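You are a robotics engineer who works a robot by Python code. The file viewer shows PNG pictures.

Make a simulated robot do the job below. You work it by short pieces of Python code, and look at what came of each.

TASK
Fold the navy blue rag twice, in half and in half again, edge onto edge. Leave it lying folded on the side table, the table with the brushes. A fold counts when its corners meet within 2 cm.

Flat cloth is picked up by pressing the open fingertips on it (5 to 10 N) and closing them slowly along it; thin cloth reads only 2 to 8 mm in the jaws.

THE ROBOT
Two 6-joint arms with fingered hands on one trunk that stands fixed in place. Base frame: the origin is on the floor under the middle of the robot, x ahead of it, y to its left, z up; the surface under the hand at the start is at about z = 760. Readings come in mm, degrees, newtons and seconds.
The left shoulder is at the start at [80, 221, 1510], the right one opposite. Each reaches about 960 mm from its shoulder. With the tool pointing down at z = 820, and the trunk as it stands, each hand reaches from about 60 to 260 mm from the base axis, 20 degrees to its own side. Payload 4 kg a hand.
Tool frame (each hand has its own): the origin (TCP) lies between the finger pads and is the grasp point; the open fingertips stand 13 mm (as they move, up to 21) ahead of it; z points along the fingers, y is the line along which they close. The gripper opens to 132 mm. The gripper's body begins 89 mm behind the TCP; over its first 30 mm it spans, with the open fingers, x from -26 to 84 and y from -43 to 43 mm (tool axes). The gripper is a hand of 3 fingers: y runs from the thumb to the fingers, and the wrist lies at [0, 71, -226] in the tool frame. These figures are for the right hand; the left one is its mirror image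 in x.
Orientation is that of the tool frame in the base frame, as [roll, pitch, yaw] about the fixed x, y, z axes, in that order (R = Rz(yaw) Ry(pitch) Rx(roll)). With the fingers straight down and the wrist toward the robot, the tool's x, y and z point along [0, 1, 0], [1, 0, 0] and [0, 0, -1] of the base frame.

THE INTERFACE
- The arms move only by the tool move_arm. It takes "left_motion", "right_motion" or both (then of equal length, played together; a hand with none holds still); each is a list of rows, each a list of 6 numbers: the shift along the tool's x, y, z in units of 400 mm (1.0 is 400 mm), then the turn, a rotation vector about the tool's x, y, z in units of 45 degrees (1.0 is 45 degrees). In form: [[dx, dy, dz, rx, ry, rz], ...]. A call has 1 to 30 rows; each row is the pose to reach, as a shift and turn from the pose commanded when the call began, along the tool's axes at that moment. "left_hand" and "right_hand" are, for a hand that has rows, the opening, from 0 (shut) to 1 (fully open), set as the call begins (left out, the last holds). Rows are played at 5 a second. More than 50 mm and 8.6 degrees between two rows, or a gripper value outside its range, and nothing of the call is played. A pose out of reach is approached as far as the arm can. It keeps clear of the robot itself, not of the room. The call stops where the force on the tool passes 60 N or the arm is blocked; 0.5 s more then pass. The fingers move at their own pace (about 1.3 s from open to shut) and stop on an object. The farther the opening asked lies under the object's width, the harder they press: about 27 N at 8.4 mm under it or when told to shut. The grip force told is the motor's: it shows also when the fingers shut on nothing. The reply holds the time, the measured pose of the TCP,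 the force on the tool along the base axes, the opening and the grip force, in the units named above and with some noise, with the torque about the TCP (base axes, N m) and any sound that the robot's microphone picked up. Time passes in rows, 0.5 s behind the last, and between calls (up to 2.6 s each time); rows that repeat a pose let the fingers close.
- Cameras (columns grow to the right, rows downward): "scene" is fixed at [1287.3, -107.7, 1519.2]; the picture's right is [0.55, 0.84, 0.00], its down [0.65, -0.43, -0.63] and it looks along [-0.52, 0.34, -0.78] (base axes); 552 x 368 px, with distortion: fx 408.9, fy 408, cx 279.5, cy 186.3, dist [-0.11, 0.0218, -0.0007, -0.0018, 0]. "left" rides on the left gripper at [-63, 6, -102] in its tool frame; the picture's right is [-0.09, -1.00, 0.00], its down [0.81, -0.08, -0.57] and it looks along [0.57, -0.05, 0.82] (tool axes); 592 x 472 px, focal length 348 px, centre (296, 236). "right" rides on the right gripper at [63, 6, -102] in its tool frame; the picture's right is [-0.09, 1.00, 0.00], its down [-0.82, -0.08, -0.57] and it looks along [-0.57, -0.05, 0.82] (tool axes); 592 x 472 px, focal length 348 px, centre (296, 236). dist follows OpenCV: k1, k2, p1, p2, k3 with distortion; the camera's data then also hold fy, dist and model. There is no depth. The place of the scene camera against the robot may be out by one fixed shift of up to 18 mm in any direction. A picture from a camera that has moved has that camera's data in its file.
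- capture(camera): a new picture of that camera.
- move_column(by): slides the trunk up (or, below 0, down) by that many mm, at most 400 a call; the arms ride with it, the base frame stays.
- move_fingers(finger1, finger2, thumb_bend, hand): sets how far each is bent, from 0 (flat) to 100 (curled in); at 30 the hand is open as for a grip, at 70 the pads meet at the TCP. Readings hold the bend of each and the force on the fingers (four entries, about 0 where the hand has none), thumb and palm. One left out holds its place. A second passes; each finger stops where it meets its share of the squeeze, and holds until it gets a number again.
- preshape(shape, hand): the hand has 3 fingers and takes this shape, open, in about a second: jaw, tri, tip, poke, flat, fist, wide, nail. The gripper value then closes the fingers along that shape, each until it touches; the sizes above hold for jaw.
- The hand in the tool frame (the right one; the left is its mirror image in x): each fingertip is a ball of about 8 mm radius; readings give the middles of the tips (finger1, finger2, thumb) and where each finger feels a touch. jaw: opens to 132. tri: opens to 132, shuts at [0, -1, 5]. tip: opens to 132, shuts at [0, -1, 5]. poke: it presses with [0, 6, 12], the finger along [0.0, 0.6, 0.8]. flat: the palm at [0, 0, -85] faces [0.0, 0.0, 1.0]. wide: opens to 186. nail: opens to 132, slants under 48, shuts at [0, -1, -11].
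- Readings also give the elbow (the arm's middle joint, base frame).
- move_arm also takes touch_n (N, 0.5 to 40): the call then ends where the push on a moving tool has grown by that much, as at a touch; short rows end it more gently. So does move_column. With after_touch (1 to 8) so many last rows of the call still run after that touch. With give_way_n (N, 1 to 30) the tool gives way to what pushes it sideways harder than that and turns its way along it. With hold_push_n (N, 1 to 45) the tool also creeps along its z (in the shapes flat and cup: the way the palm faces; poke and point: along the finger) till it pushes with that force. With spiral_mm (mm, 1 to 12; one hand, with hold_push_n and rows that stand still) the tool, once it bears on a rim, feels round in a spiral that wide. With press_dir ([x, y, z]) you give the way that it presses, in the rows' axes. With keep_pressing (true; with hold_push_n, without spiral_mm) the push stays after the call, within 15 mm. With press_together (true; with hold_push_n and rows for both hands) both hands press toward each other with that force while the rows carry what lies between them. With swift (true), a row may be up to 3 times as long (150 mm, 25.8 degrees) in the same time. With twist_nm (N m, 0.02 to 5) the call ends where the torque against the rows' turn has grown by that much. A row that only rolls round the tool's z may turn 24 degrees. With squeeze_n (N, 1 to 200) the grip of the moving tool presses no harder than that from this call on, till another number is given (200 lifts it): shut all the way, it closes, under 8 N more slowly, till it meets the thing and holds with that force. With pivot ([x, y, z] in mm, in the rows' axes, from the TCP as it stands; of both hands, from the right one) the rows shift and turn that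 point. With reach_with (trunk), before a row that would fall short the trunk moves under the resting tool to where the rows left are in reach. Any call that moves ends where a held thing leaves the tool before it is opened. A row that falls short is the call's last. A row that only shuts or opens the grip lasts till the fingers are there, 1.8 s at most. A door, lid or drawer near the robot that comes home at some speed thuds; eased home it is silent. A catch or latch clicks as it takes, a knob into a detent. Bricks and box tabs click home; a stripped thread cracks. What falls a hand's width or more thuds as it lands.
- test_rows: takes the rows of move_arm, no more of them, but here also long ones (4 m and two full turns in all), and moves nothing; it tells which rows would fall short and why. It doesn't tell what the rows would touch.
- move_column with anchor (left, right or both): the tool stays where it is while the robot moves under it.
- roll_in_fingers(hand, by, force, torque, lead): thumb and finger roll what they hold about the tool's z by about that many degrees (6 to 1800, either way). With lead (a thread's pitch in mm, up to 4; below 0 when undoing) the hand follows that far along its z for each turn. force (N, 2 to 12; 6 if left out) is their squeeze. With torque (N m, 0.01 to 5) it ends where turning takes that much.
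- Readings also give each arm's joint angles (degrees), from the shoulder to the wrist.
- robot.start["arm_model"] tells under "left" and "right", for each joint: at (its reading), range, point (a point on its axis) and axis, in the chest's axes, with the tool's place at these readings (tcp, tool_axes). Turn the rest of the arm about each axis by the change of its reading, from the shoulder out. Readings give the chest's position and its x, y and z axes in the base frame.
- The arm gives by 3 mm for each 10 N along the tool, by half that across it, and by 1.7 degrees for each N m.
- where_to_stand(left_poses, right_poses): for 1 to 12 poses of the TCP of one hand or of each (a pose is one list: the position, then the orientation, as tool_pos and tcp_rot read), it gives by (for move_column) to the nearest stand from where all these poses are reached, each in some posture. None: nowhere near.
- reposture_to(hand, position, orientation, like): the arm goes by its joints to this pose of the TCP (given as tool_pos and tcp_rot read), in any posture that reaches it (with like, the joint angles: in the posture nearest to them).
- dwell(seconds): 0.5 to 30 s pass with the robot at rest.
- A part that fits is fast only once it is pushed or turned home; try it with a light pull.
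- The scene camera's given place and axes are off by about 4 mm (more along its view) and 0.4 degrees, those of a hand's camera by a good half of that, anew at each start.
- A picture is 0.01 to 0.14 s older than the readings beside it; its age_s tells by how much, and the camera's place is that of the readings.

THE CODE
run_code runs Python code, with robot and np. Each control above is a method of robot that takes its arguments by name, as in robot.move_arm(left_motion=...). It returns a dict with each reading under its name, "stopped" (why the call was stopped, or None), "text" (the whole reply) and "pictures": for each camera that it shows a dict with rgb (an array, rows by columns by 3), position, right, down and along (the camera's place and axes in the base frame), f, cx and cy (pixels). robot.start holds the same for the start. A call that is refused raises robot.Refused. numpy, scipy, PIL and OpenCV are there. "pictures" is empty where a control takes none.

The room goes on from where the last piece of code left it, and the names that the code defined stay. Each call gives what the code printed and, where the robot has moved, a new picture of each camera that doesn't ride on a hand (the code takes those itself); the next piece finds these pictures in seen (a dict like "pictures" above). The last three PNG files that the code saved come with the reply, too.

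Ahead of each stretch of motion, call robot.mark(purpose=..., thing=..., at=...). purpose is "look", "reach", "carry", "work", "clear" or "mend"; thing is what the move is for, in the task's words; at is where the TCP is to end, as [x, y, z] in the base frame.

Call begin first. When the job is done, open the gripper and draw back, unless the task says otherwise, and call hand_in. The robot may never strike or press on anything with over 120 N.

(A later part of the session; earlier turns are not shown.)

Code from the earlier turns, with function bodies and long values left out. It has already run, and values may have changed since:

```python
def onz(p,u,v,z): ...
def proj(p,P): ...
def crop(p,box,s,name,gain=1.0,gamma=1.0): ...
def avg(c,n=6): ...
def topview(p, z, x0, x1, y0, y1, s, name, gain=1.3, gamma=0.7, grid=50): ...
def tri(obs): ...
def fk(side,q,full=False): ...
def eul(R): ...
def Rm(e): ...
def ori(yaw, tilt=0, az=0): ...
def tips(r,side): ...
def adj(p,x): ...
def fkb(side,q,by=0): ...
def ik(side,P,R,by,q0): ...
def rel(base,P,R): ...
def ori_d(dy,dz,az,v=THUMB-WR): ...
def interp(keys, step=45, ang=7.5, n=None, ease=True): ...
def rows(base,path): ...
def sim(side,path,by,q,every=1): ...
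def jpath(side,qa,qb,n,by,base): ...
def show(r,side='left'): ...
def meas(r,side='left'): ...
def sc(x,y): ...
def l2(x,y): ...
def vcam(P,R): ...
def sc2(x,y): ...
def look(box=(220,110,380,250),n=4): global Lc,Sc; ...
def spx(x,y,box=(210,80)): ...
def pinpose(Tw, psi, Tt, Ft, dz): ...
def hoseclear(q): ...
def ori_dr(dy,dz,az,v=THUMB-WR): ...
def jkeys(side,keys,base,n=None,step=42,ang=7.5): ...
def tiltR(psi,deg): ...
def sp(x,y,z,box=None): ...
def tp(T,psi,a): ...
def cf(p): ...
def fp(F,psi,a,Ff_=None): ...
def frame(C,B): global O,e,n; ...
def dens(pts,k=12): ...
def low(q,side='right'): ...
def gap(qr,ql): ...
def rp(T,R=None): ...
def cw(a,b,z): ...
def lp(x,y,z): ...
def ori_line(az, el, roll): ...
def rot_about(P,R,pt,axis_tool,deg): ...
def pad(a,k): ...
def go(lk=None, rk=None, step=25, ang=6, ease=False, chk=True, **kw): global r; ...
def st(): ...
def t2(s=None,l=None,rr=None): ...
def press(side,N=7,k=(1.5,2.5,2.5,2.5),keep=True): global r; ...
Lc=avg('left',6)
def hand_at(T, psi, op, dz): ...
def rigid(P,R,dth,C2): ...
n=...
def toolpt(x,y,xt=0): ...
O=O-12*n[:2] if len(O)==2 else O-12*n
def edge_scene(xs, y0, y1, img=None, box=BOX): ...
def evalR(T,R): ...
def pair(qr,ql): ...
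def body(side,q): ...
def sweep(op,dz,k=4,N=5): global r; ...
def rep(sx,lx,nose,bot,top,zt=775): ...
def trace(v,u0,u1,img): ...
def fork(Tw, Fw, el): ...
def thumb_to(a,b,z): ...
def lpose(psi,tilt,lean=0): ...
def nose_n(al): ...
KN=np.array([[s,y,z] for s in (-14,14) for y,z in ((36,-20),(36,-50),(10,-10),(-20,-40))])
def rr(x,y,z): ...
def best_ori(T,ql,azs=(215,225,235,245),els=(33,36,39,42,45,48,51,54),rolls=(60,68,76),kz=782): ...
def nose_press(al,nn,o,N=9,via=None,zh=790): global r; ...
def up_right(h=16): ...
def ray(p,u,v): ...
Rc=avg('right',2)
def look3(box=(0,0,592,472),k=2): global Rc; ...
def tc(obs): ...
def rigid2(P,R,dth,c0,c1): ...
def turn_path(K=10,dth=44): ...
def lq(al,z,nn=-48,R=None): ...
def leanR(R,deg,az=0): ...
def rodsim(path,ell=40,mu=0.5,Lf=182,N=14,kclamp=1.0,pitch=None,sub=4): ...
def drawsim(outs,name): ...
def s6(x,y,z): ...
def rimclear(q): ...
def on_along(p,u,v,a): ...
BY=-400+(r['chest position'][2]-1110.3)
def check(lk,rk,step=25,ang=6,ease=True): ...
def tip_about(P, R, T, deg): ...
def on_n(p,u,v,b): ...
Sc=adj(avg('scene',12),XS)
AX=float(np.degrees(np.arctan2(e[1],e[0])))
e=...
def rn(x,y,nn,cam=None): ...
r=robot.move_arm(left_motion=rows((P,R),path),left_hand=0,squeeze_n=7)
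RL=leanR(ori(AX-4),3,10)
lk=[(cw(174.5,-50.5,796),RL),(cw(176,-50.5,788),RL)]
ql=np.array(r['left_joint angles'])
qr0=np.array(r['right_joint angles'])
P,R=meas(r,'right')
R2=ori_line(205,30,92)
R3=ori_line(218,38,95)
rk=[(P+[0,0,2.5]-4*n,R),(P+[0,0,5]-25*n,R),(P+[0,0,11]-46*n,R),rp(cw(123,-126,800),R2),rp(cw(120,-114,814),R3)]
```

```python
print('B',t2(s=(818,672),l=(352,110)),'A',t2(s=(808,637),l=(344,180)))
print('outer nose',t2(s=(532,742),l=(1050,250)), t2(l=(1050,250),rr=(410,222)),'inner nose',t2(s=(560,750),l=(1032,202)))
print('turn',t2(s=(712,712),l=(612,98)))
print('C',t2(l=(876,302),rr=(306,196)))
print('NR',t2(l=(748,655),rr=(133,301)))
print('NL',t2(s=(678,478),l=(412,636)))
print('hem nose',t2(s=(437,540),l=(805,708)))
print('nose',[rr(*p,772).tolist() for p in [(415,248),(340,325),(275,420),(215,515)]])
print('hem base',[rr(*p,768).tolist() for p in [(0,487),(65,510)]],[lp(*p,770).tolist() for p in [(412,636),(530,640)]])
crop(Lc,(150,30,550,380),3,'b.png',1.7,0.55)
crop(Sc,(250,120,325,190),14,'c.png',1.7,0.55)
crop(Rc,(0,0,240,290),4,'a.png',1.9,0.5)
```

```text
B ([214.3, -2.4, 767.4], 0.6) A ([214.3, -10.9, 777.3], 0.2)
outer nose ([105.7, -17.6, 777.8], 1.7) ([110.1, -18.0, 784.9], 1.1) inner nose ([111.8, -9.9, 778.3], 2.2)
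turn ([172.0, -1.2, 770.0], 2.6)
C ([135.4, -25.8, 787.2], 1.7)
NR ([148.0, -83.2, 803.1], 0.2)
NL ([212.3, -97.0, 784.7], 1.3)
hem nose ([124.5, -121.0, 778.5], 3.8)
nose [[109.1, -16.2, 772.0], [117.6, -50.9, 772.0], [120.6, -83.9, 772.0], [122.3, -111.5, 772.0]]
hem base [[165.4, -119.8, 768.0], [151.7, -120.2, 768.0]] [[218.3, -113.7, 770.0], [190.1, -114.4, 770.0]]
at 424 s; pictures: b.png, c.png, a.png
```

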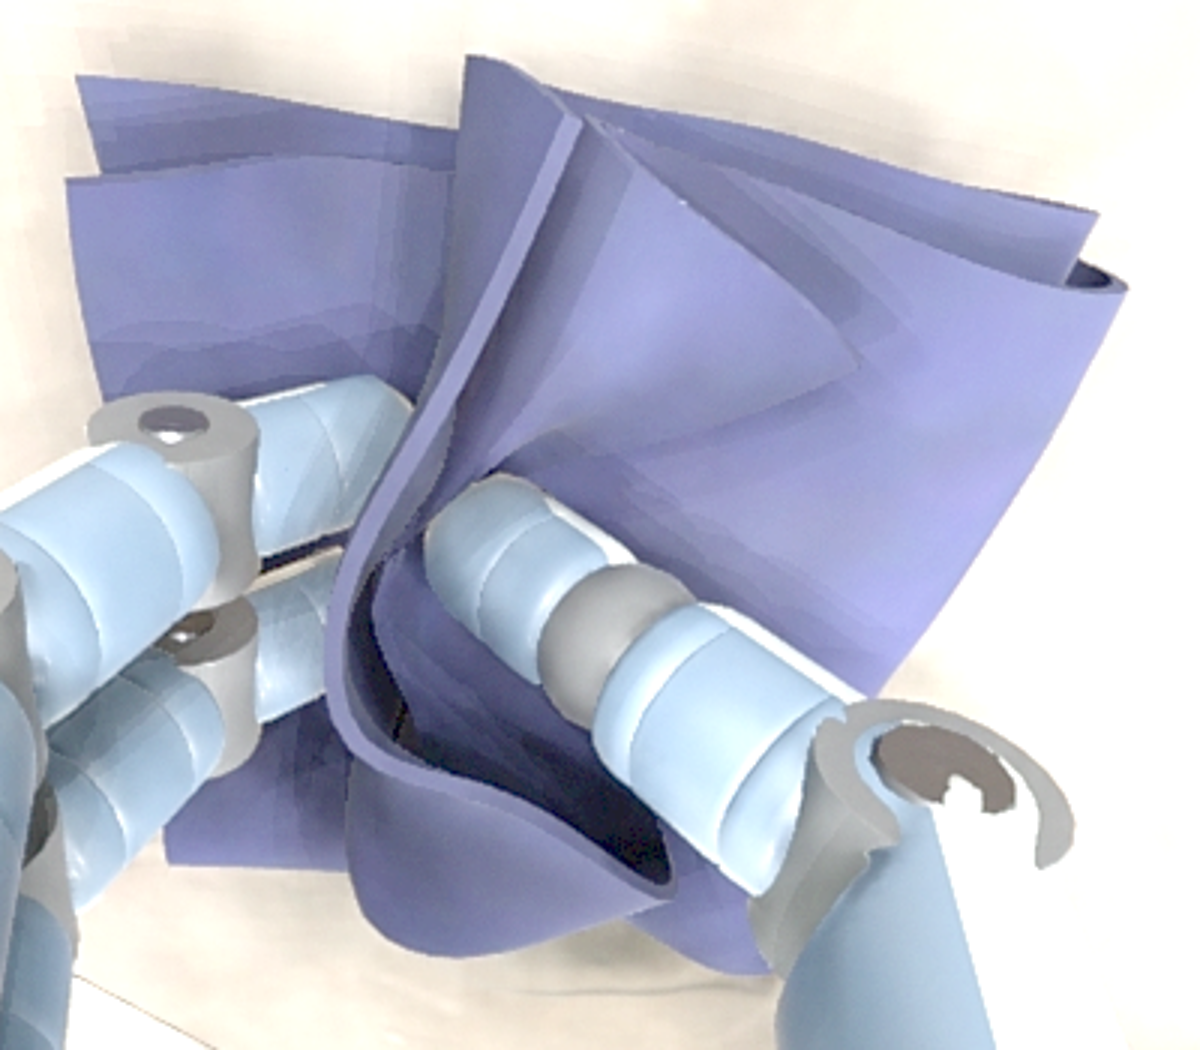

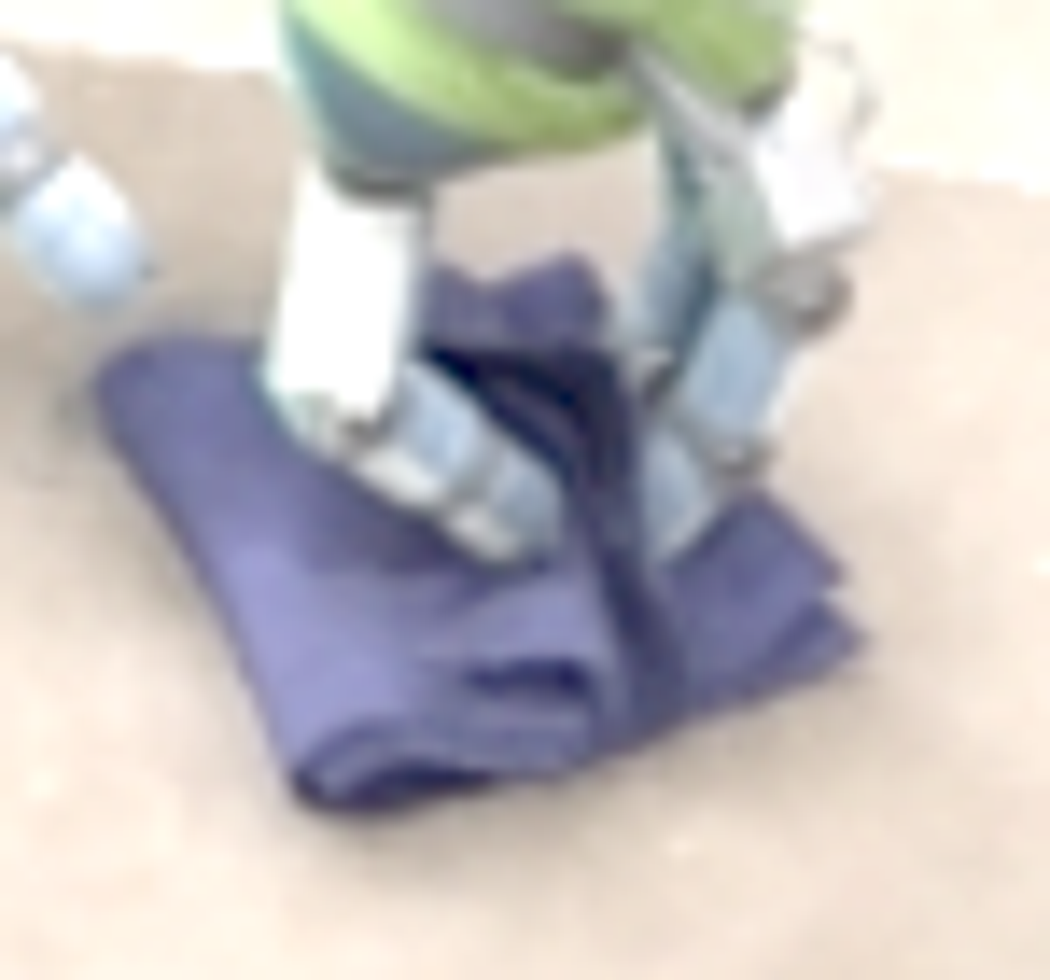

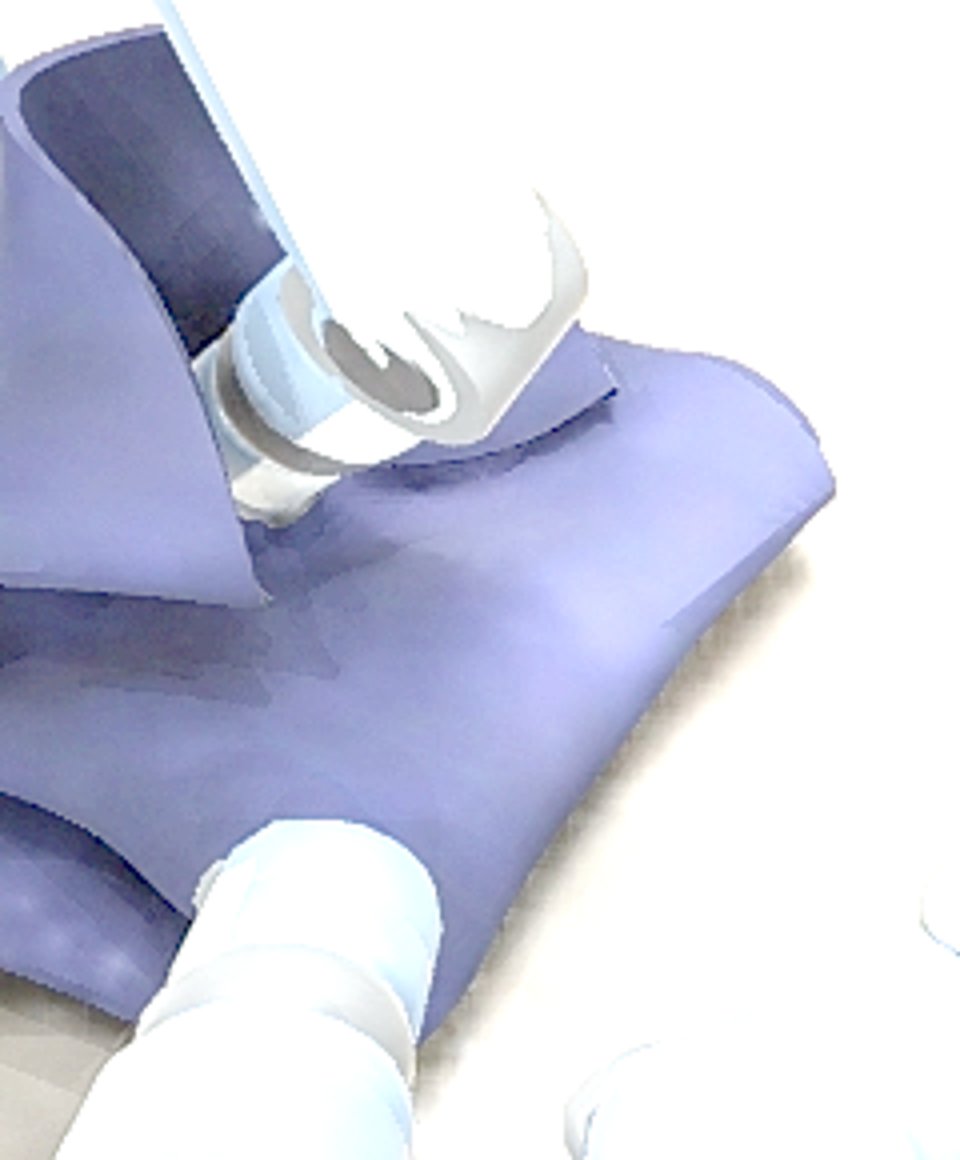

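```python
for z in (772,778,784,790): print(z,'hem nose',cf(sp(433,545,z)),'NL s',cf(sp(678,478,z)),'NL l',lp(412,636,z),'hemflap l',lp(805,708,z),lp(720,675,z),'r',rr(0,397,z),rr(95,455,z))
P,R=meas(r,'left'); print(cf(P))
c=np.array([232,-55.]); th=np.radians(9.8); Rz=np.array([[np.cos(th),-np.sin(th)],[np.sin(th),np.cos(th)]])
p=c+Rz@(np.array([177,-50.])-c); print(p)
ql=np.array(r['left_joint angles']); print(ql)
for dpsi in (-4,-8,-11,-14,-17):
    print(dpsi,[ (lean,round(ik('left',cw(p[0],p[1],790),leanR(ori(AX+dpsi),lean,10),BY,ql)[1],1)) for lean in (0,3,6)], ik('left',cw(p[0],p[1],790),leanR(ori(AX+dpsi),3,10),BY,ql)[0].round())
print([ (j['range']) for j in robot.start['arm_model']['left']['joints']] if 'joints' in robot.start['arm_model']['left'] else robot.start['arm_model']['left'].keys())
```

```text
772 hem nose [ 122.8 -120.3  772. ] NL s [ 218.2 -106.5  772. ] NL l [ 217.6 -111.7  772. ] hemflap l [ 121.2 -134.5  772. ] [ 144.  -123.1  772. ] r [ 174.4 -101.7  772. ] [ 151.1 -107.3  772. ]
778 hem nose [ 120.3 -115.   778. ] NL s [ 214.8 -101.3  778. ] NL l [ 215.5 -105.6  778. ] hemflap l [ 124.  -127.3  778. ] [ 145.6 -116.4  778. ] r [ 171.  -103.6  778. ] [ 148.5 -109.   778. ]
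784 hem nose [ 117.7 -109.7  784. ] NL s [211.5 -96.1 784. ] NL l [213.4 -99.5 784. ] hemflap l [ 126.8 -120.   784. ] [ 147.2 -109.7  784. ] r [ 167.5 -105.6  784. ] [ 145.8 -110.7  784. ]
790 hem nose [ 115.3 -104.3  790. ] NL s [208.2 -90.9 790. ] NL l [211.3 -93.4 790. ] hemflap l [ 129.6 -112.8  790. ] [ 148.9 -103.1  790. ] r [ 164.1 -107.5  790. ] [ 143.2 -112.4  790. ]
[176.5 -49.3 784.7]
[176.95151809 -59.43448296]
[  13.3   53.     0.    37.1   38.1 -100.9   71.6]
-4 [(0, np.float64(0.0)), (3, np.float64(0.0)), (6, np.float64(0.0))] [  13.   51.    0.   42.   38. -103.   74.]
-8 [(0, np.float64(0.0)), (3, np.float64(0.0)), (6, np.float64(0.0))] [  13.   53.    0.   39.   37. -105.   70.]
-11 [(0, np.float64(0.0)), (3, np.float64(0.0)), (6, np.float64(0.0))] [  13.   54.    0.   37.   36. -105.   67.]
-14 [(0, np.float64(0.0)), (3, np.float64(0.0)), (6, np.float64(0.0))] [  13.   55.    0.   34.   35. -106.   64.]
-17 [(0, np.float64(0.8)), (3, np.float64(0.0)), (6, np.float64(0.0))] [  13.   56.    0.   32.   34. -107.   60.]
dict_keys(['at', 'range', 'point', 'axis', 'slides', 'tcp', 'tool_axes'])
at 424 s; pictures: none, as the robot has not moved
```

```python
P,R=meas(r,'left')
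RL=leanR(ori(AX-14),3,10)
lk=[(P+[0,0,7],R),(cw(175.5,-56,795),leanR(ori(AX-10),3,10)),(cw(175,-61,794),RL)]
rk=[rp(cw(130,-142,812),ori_line(212,34,95))]
robot.mark(purpose="mend",thing="navy blue rag",at=[float(v) for v in lk[-1][0]])
go(lk=lk,rk=rk,step=6,ang=3,ease=True)
look3()
```

```text
rows 9 err 0.0 gap 42.0 hose 162.0 low 850.0
t 426.9 None L [[180.2, -47.9, 787.3], [186.4, -70.3, 786.8], [166.0, -63.7, 787.3]] [0.1, 0.5, 0.5] R thumb [130.5, -141.1, 809.8] [-0.4, -0.1, 0.7]
at 427 s; pictures: scene, b.png, c.png, a.png
```

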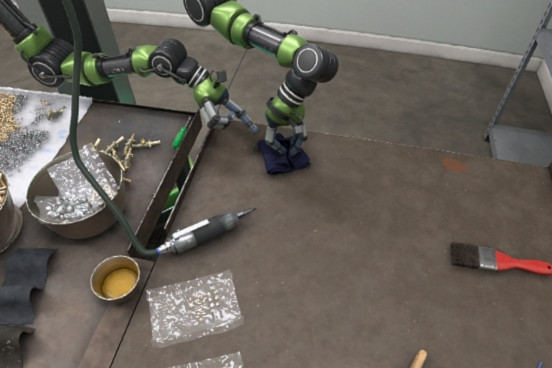

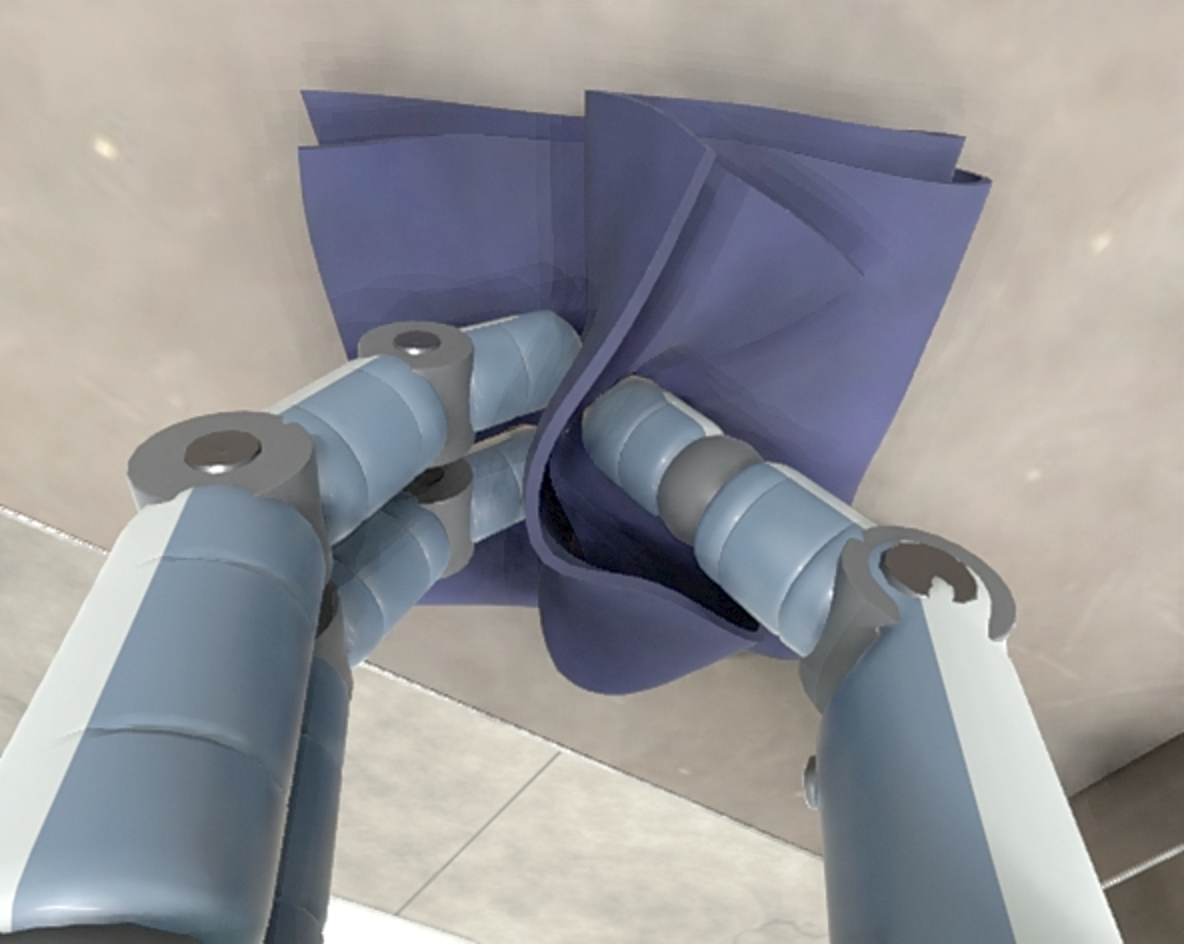

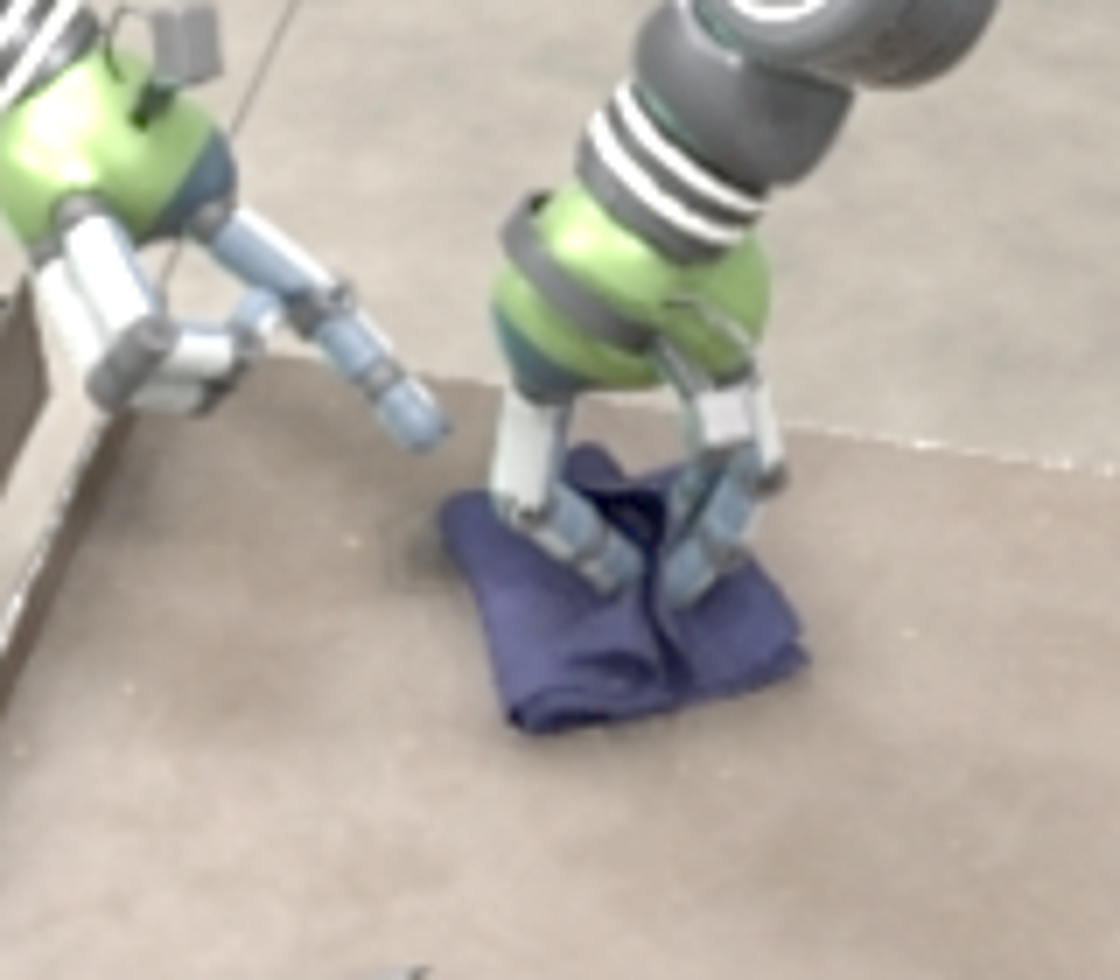

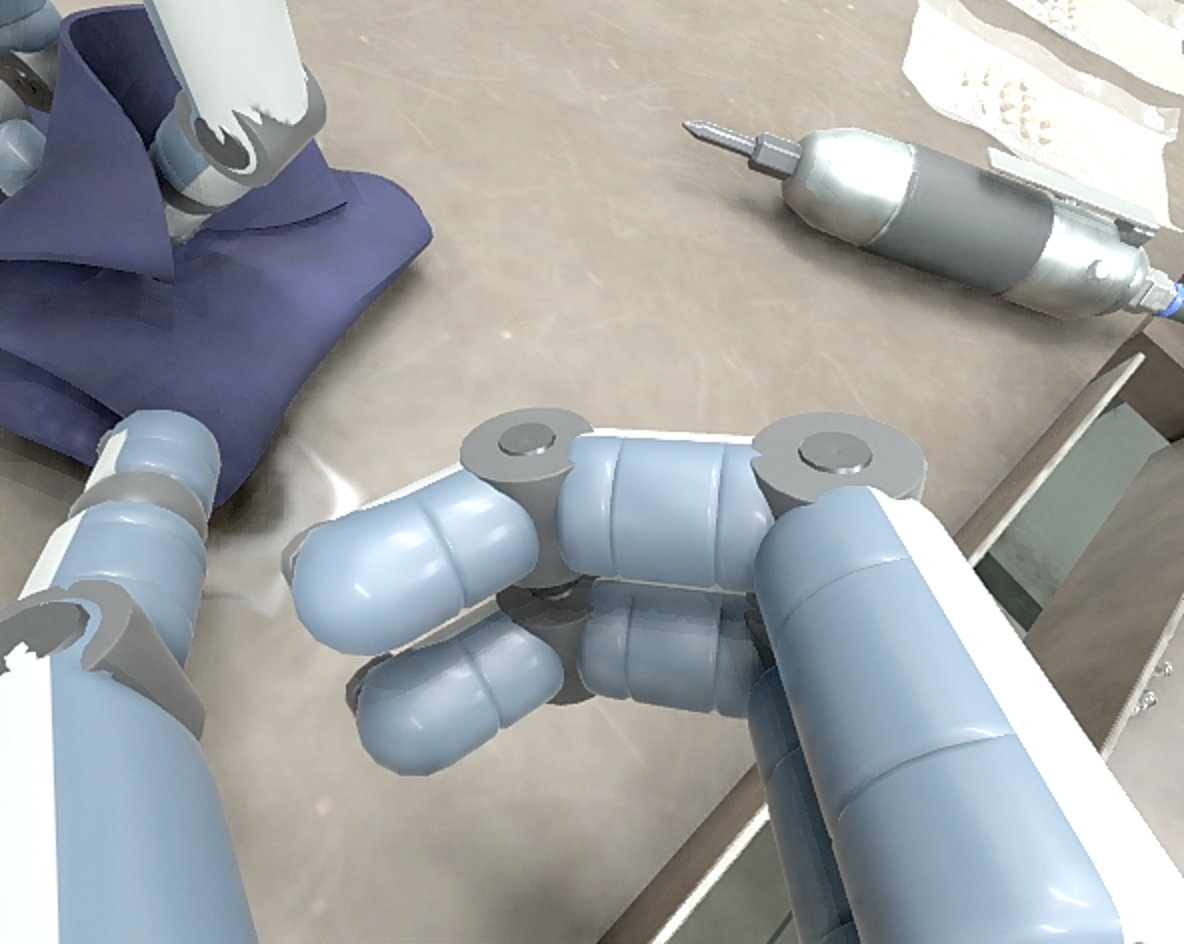

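```python
print('B',t2(s=(808,660),l=(301,91)),'A',t2(s=(803,634),l=(299,148)))
print('outer nose',t2(s=(507,715),l=(990,181)), t2(l=(990,181),rr=(428,222)),'inner nose',t2(s=(535,725),l=(966,137)))
print('turn',t2(s=(690,695),l=(586,91)))
print('C',t2(l=(864,276),rr=(346,204)))
print('NR',t2(l=(760,637),rr=(173,280)))
for z in (772,778,784,790): print(z,'hem nose',cf(sp(440,520,z)),rr(240,482,z),'hem l',lp(425,604,z),lp(535,605,z),'hemflap l',lp(795,658,z),'r',rr(0,348,z),rr(120,415,z),'base r',rr(0,428,z),rr(90,465,z))
print('nose',[rr(*p,773).tolist() for p in [(432,238),(360,310),(290,400),(240,482)]])
crop(Lc,(130,30,530,380),3,'b.png',1.7,0.55)
crop(Sc,(250,120,325,190),14,'c.png',1.7,0.55)
crop(Rc,(0,0,240,290),4,'a.png',1.9,0.5)
```

```text
B ([211.0, -4.8, 773.1], 0.4) A ([212.7, -12.3, 778.2], 0.1)
outer nose ([104.5, -32.6, 776.9], 1.2) ([106.9, -33.3, 780.8], 1.3) inner nose ([110.0, -24.6, 777.3], 2.2)
turn ([166.5, -11.6, 772.3], 0.1)
C ([127.8, -43.4, 787.7], 1.5)
NR ([148.0, -100.2, 807.2], 0.3)
772 hem nose [ 131.  -130.4  772. ] [ 130.3 -126.5  772. ] hem l [ 222.8 -114.8  772. ] [ 196.1 -118.7  772. ] hemflap l [ 133.5 -145.5  772. ] r [ 191.7 -106.9  772. ] [ 161.1 -116.6  772. ] base r [ 181.9 -126.8  772. ] [ 161.5 -130.7  772. ]
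778 hem nose [ 128.4 -125.1  778. ] [ 128.5 -129.1  778. ] hem l [ 219.9 -109.6  778. ] [ 194.5 -113.3  778. ] hemflap l [ 134.9 -138.8  778. ] r [ 187.7 -110.2  778. ] [ 158.3 -119.6  778. ] base r [ 178.3 -129.4  778. ] [ 158.6 -133.1  778. ]
784 hem nose [ 125.8 -119.6  784. ] [ 126.7 -131.7  784. ] hem l [ 217.  -104.3  784. ] [ 192.8 -107.9  784. ] hemflap l [ 136.2 -132.1  784. ] r [ 183.7 -113.4  784. ] [ 155.4 -122.5  784. ] base r [ 174.6 -131.9  784. ] [ 155.7 -135.6  784. ]
790 hem nose [ 123.2 -114.2  790. ] [ 125.  -134.2  790. ] hem l [214.1 -99.1 790. ] [ 191.2 -102.5  790. ] hemflap l [ 137.6 -125.4  790. ] r [ 179.8 -116.7  790. ] [ 152.5 -125.4  790. ] base r [ 171.  -134.5  790. ] [ 152.8 -138.   790. ]
nose [[106.5, -32.3, 773.0], [118.7, -67.3, 773.0], [126.7, -101.7, 773.0], [130.0, -126.9, 773.0]]
at 427 s; pictures: b.png, c.png, a.png
```

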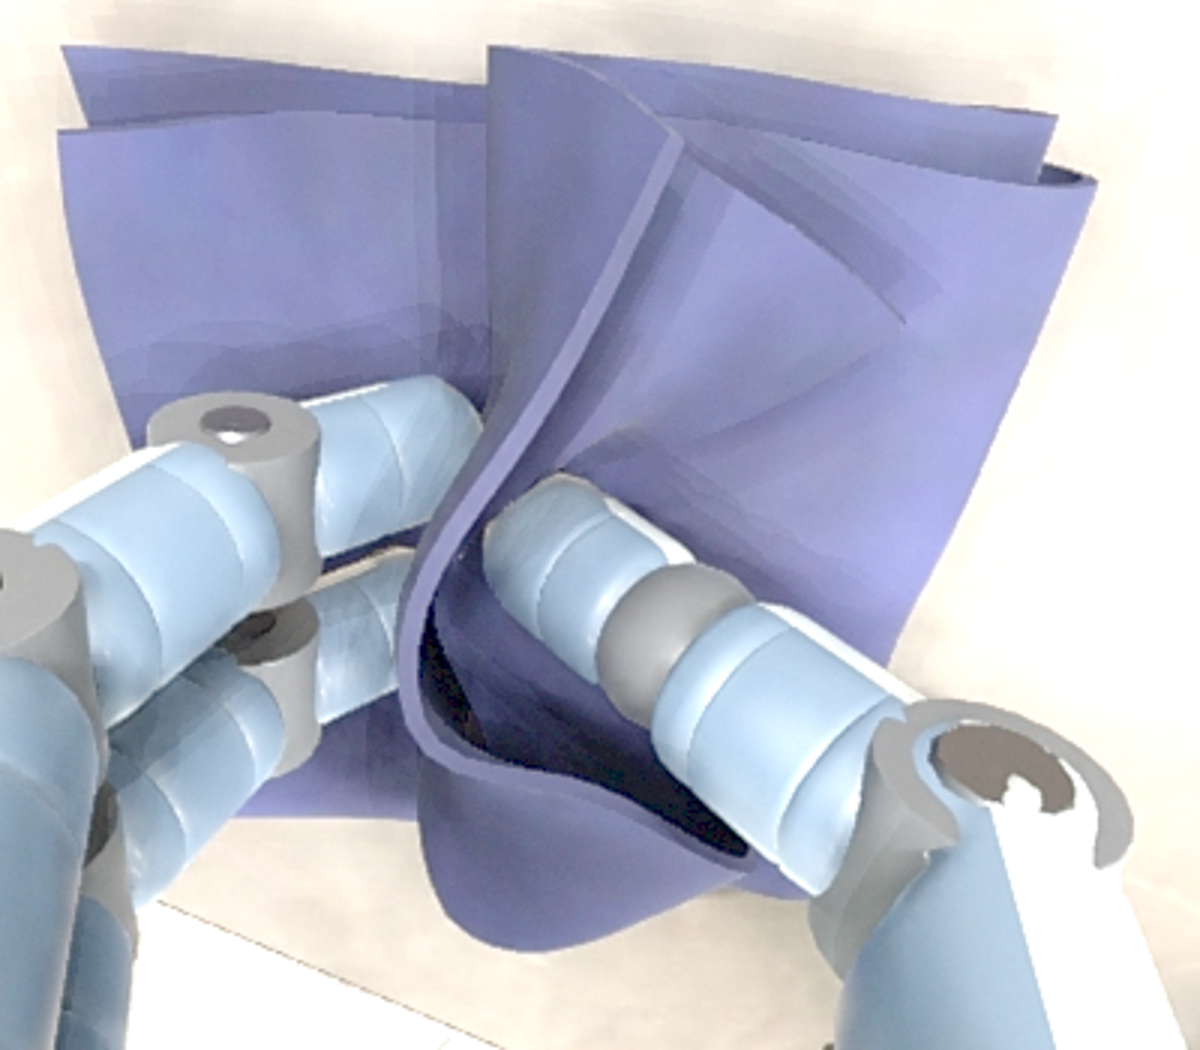

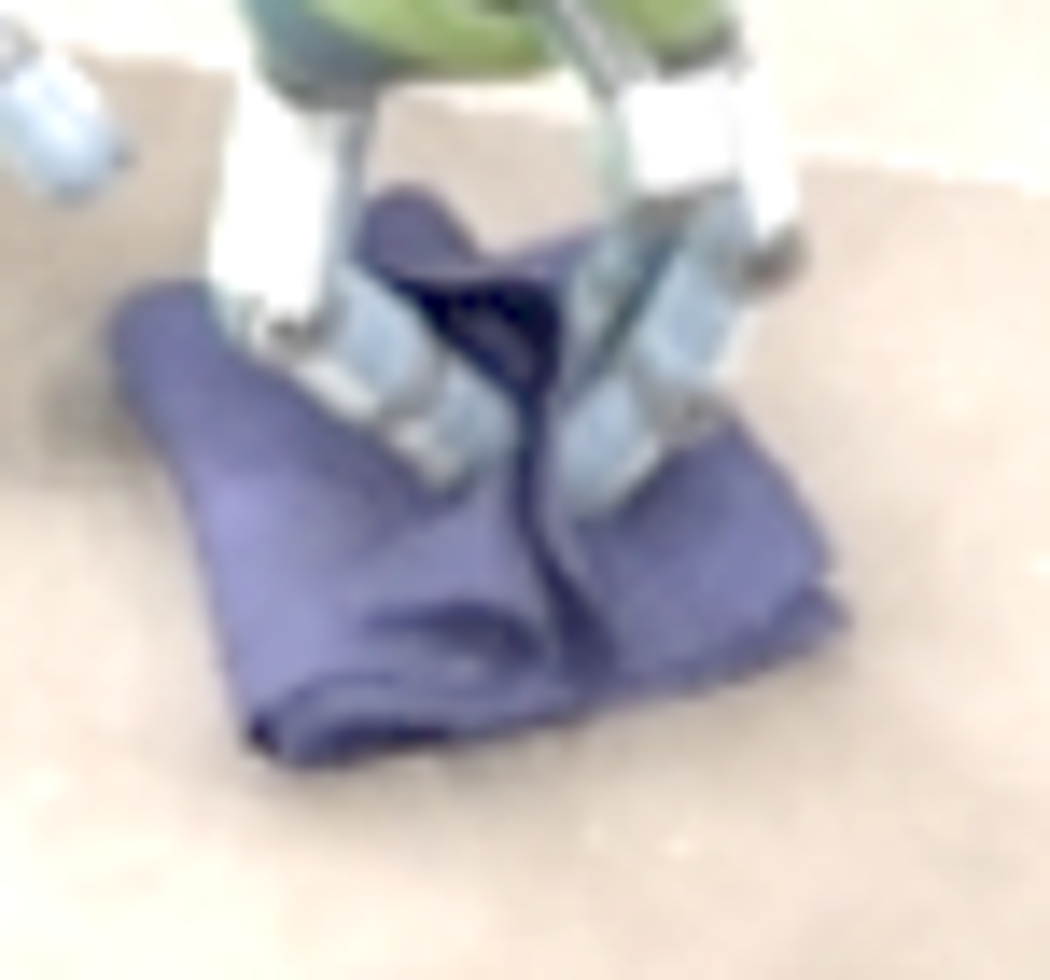

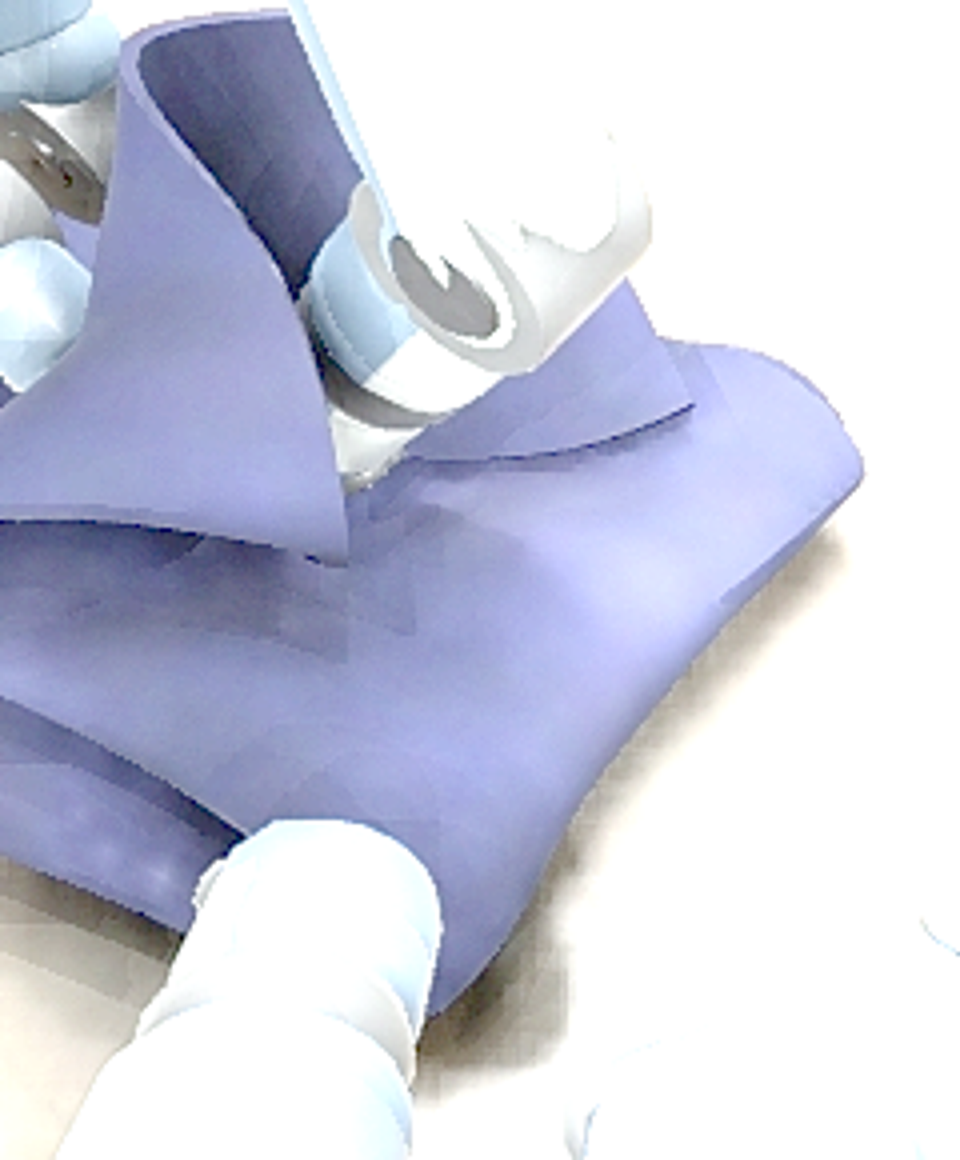

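```python
def ang(a,b): return round(float(np.degrees(np.arctan2(b[1]-a[1],b[0]-a[0]))),1)
for z in (764,772,778):
    Bp=lp(301,91,z); f=lp(500,110,z); f2=lp(583,117,z); en=lp(320,143,z)
    Ap=lp(299,148,z); af=lp(450,135,z); af2=lp(583,141,z); a1=lp(310,250,z); a2=lp(349,356,z)
    print(z,'B',Bp,ang(f,Bp),ang(f2,Bp),ang(Bp,en),'A',Ap,ang(af,Ap),ang(af2,Ap),ang(Ap,a1),ang(a1,a2),a1,a2)
# top view mosaics from the three cameras, on the plane z=775
def topview(cam,z,al=(70,250),nn=(20,-160),k=5,dist=False):
    A,N=np.meshgrid(np.arange(al[1],al[0],-1/k),np.arange(nn[0],nn[1],-1/k))
    Pw=O[None,None,:]+A[...,None]*e+N[...,None]*n; Pw[...,2]=z
    d=Pw-np.array(cam['position']); x=d@np.array(cam['right']); y=d@np.array(cam['down']); zz=d@np.array(cam['along'])
    x=x/zz; y=y/zz
    if dist:
        k1,k2,p1,p2,k3=[-0.11,0.0218,-0.0007,-0.0018,0]; r2=x*x+y*y; f=1+k1*r2+k2*r2*r2
        x,y=x*f+2*p1*x*y+p2*(r2+2*x*x),y*f+p1*(r2+2*y*y)+2*p2*x*y
    u=cam['cx']+cam['f']*x; v=cam['cy']+cam.get('fy',cam['f'])*y
    import cv2
    im=cv2.remap(np.asarray(cam['rgb']).astype(np.float32),u.astype(np.float32),v.astype(np.float32),cv2.INTER_CUBIC)
    im=(np.clip(im*1.6/255,0,1)**0.55*255).astype(np.uint8)
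    for a in range(int(np.ceil(al[0]/20))*20,al[1]+1,20):
        xx=int((al[1]-a)*k); cv2.line(im,(xx,0),(xx,im.shape[0]),(255,60,60),1); cv2.putText(im,str(a),(xx+2,14),0,0.45,(200,0,0),1)
    for b in range(int(np.ceil(nn[1]/20))*20,nn[0]+1,20):
        yy=int((nn[0]-b)*k); cv2.line(im,(0,yy),(im.shape[1],yy),(255,60,60),1); cv2.putText(im,str(b),(2,yy-2),0,0.45,(200,0,0),1)
    return im
from PIL import Image
Image.fromarray(topview(Lc,774)).save('b.png'); Image.fromarray(topview(Sc,774,dist=True)).save('c.png'); Image.fromarray(topview(Rc,774)).save('a.png')
```

```text
764 B [215.   -4.7 764. ] 13.6 13.4 -92.1 A [218.7 -13.2 764. ] 4.2 7.3 -75.2 -90.5 [223.3 -30.6 764. ] [223.1 -52.5 764. ]
772 B [211.9  -4.7 772. ] 13.6 13.3 -92.2 A [215.3 -12.7 772. ] 4.0 7.3 -75.2 -90.3 [219.6 -29.  772. ] [219.5 -49.6 772. ]
778 B [209.5  -4.7 778. ] 13.5 13.3 -92.3 A [212.8 -12.3 778. ] 4.2 7.2 -75.3 -90.3 [216.9 -27.9 778. ] [216.8 -47.5 778. ]
at 427 s; pictures: b.png, c.png, a.png
```

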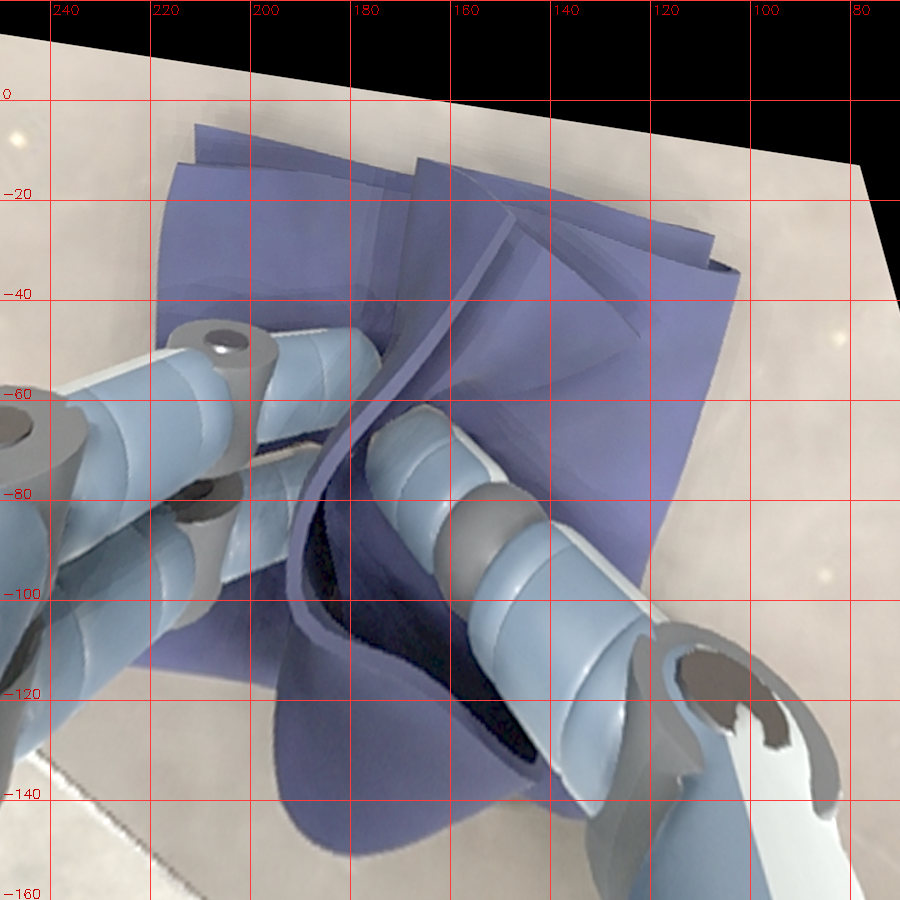

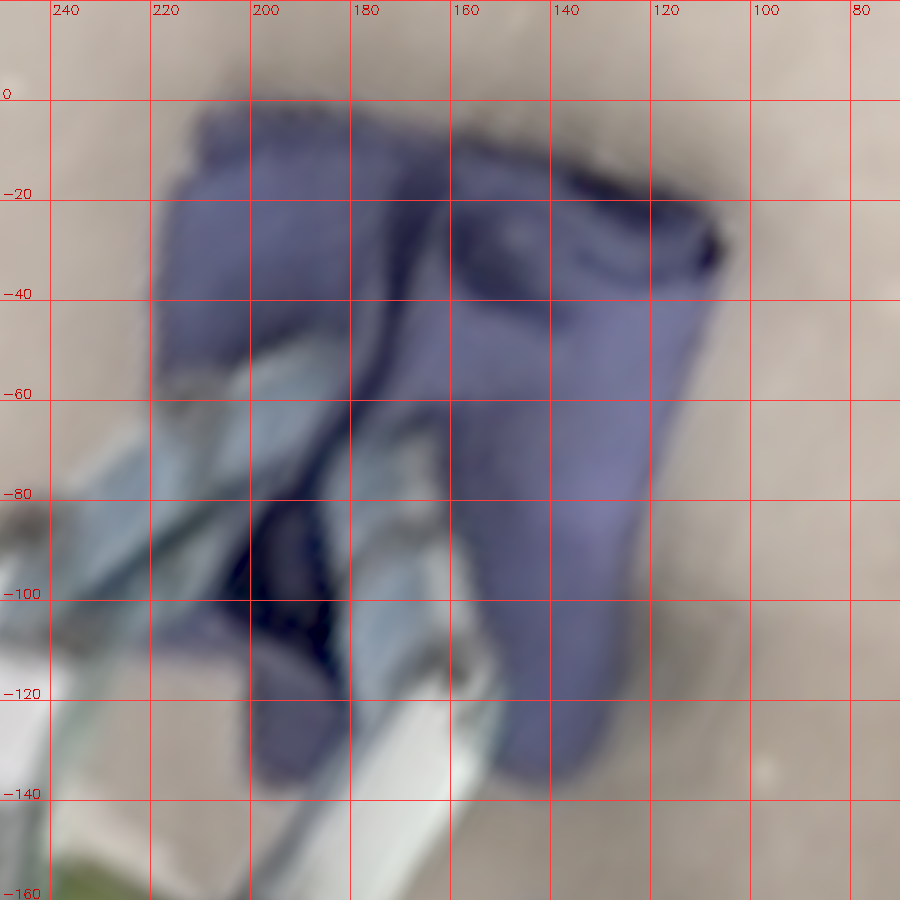

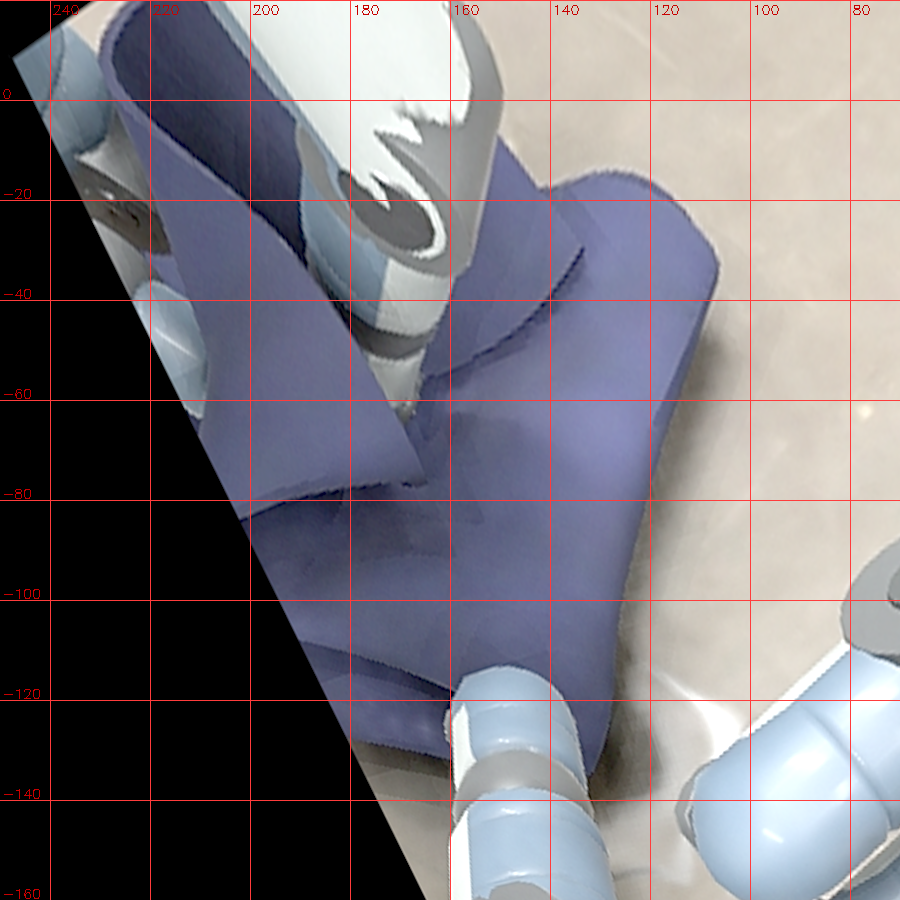

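```python
P,R=meas(r,'left')
lk=[(cw(168,-64,811),leanR(ori(AX-9),3,10)),(cw(146,-68,830),leanR(ori(AX-3),2,10))]
rk=[rp(cw(140,-150,803),ori_line(200,31,94)),rp(cw(146,-152,792),ori_line(190,28,92))]
_=check(lk,rk,step=10,ang=5)
qr0=np.array(r['right_joint angles'])
for T in [(146,-152,792),(140,-125,782),(134,-110,773),(134,-90,773),(134,-125,776)]:
    for o in [(182,24,92),(186,26,92),(190,28,92),(190,22,92)]:
        P_,R_=rp(cw(*T),ori_line(*o)); q,er=ik('right',P_,R_,BY,qr0)
        print(T,o,round(er,1),'rim',rimclear(q),'low',low(q),'kn',round((P_+KN@R_.T)[:,2].min()),q.round().tolist())
```

```text
[173.0, -62.0, 795.0] [130.0, -143.0, 810.0] 0.0 0.0 (50, 'thumb') low 850 rim 61 hose 212 kn 835
[172.0, -63.0, 801.0] [133.0, -145.0, 809.0] 0.0 0.0 (46, 'fa7') low 851 rim 58 hose 225 kn 833
[169.0, -64.0, 809.0] [136.0, -147.0, 807.0] 0.0 0.0 (32, 'fa7') low 853 rim 55 hose 240 kn 830
[166.0, -65.0, 815.0] [139.0, -150.0, 804.0] 0.0 0.0 (19, 'fa7') low 855 rim 52 hose 254 kn 826
[161.0, -66.0, 820.0] [142.0, -151.0, 801.0] 0.0 0.0 (7, 'fa7') low 859 rim 48 hose 268 kn 821
[154.0, -67.0, 825.0] [144.0, -152.0, 797.0] 0.0 0.0 (-2, 'fa7') low 864 rim 44 hose 279 kn 816
[149.0, -68.0, 829.0] [145.0, -152.0, 794.0] 0.0 0.0 (-6, 'fa7') low 869 rim 42 hose 287 kn 811
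[146.0, -68.0, 830.0] [146.0, -152.0, 792.0] 0.0 0.0 (-7, 'fa7') low 871 rim 41 hose 290 kn 809
(146, -152, 792) (182, 24, 92) 0.0 rim 36 low 881 kn 805 [-59.0, 33.0, 0.0, 55.0, -60.0, -52.0, 163.0]
(146, -152, 792) (186, 26, 92) 0.0 rim 38 low 876 kn 807 [-57.0, 31.0, 0.0, 61.0, -53.0, -50.0, 155.0]
(146, -152, 792) (190, 28, 92) 0.0 rim 41 low 871 kn 809 [-56.0, 29.0, 0.0, 66.0, -46.0, -48.0, 146.0]
(146, -152, 792) (190, 22, 92) 0.0 rim 28 low 862 kn 803 [-57.0, 27.0, 0.0, 63.0, -56.0, -44.0, 155.0]
(140, -125, 782) (182, 24, 92) 0.0 rim 39 low 885 kn 795 [-56.0, 36.0, 0.0, 50.0, -62.0, -48.0, 165.0]
(140, -125, 782) (186, 26, 92) 0.0 rim 40 low 879 kn 797 [-55.0, 33.0, 0.0, 56.0, -54.0, -46.0, 156.0]
(140, -125, 782) (190, 28, 92) 0.0 rim 41 low 875 kn 799 [-53.0, 31.0, 0.0, 61.0, -46.0, -44.0, 146.0]
(140, -125, 782) (190, 22, 92) 0.0 rim 28 low 865 kn 793 [-54.0, 29.0, 0.0, 59.0, -57.0, -40.0, 156.0]
(134, -110, 773) (182, 24, 92) 0.0 rim 37 low 886 kn 786 [-54.0, 37.0, 0.0, 46.0, -63.0, -45.0, 167.0]
(134, -110, 773) (186, 26, 92) 0.0 rim 39 low 879 kn 788 [-53.0, 34.0, 0.0, 53.0, -55.0, -43.0, 157.0]
(134, -110, 773) (190, 28, 92) 0.0 rim 39 low 875 kn 790 [-52.0, 31.0, 0.0, 58.0, -46.0, -42.0, 147.0]
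(134, -110, 773) (190, 22, 92) 0.0 rim 22 low 865 kn 784 [-52.0, 30.0, 0.0, 55.0, -59.0, -38.0, 158.0]
(134, -90, 773) (182, 24, 92) 0.0 rim 41 low 896 kn 786 [-53.0, 40.0, 0.0, 41.0, -65.0, -43.0, 169.0]
(134, -90, 773) (186, 26, 92) 0.0 rim 42 low 887 kn 788 [-51.0, 36.0, 0.0, 48.0, -56.0, -41.0, 158.0]
(134, -90, 773) (190, 28, 92) 0.0 rim 45 low 883 kn 790 [-50.0, 34.0, 0.0, 54.0, -46.0, -39.0, 147.0]
(134, -90, 773) (190, 22, 92) 0.0 rim 24 low 872 kn 784 [-51.0, 33.0, 0.0, 51.0, -60.0, -35.0, 159.0]
(134, -125, 776) (182, 24, 92) 0.0 rim 31 low 880 kn 789 [-56.0, 35.0, 0.0, 50.0, -62.0, -48.0, 165.0]
(134, -125, 776) (186, 26, 92) 0.0 rim 33 low 874 kn 791 [-54.0, 32.0, 0.0, 57.0, -54.0, -45.0, 156.0]
(134, -125, 776) (190, 28, 92) 0.0 rim 33 low 871 kn 793 [-53.0, 30.0, 0.0, 61.0, -46.0, -44.0, 146.0]
(134, -125, 776) (190, 22, 92) 0.0 rim 21 low 861 kn 787 [-54.0, 29.0, 0.0, 59.0, -58.0, -40.0, 157.0]
at 427 s; pictures: none, as the robot has not moved
```

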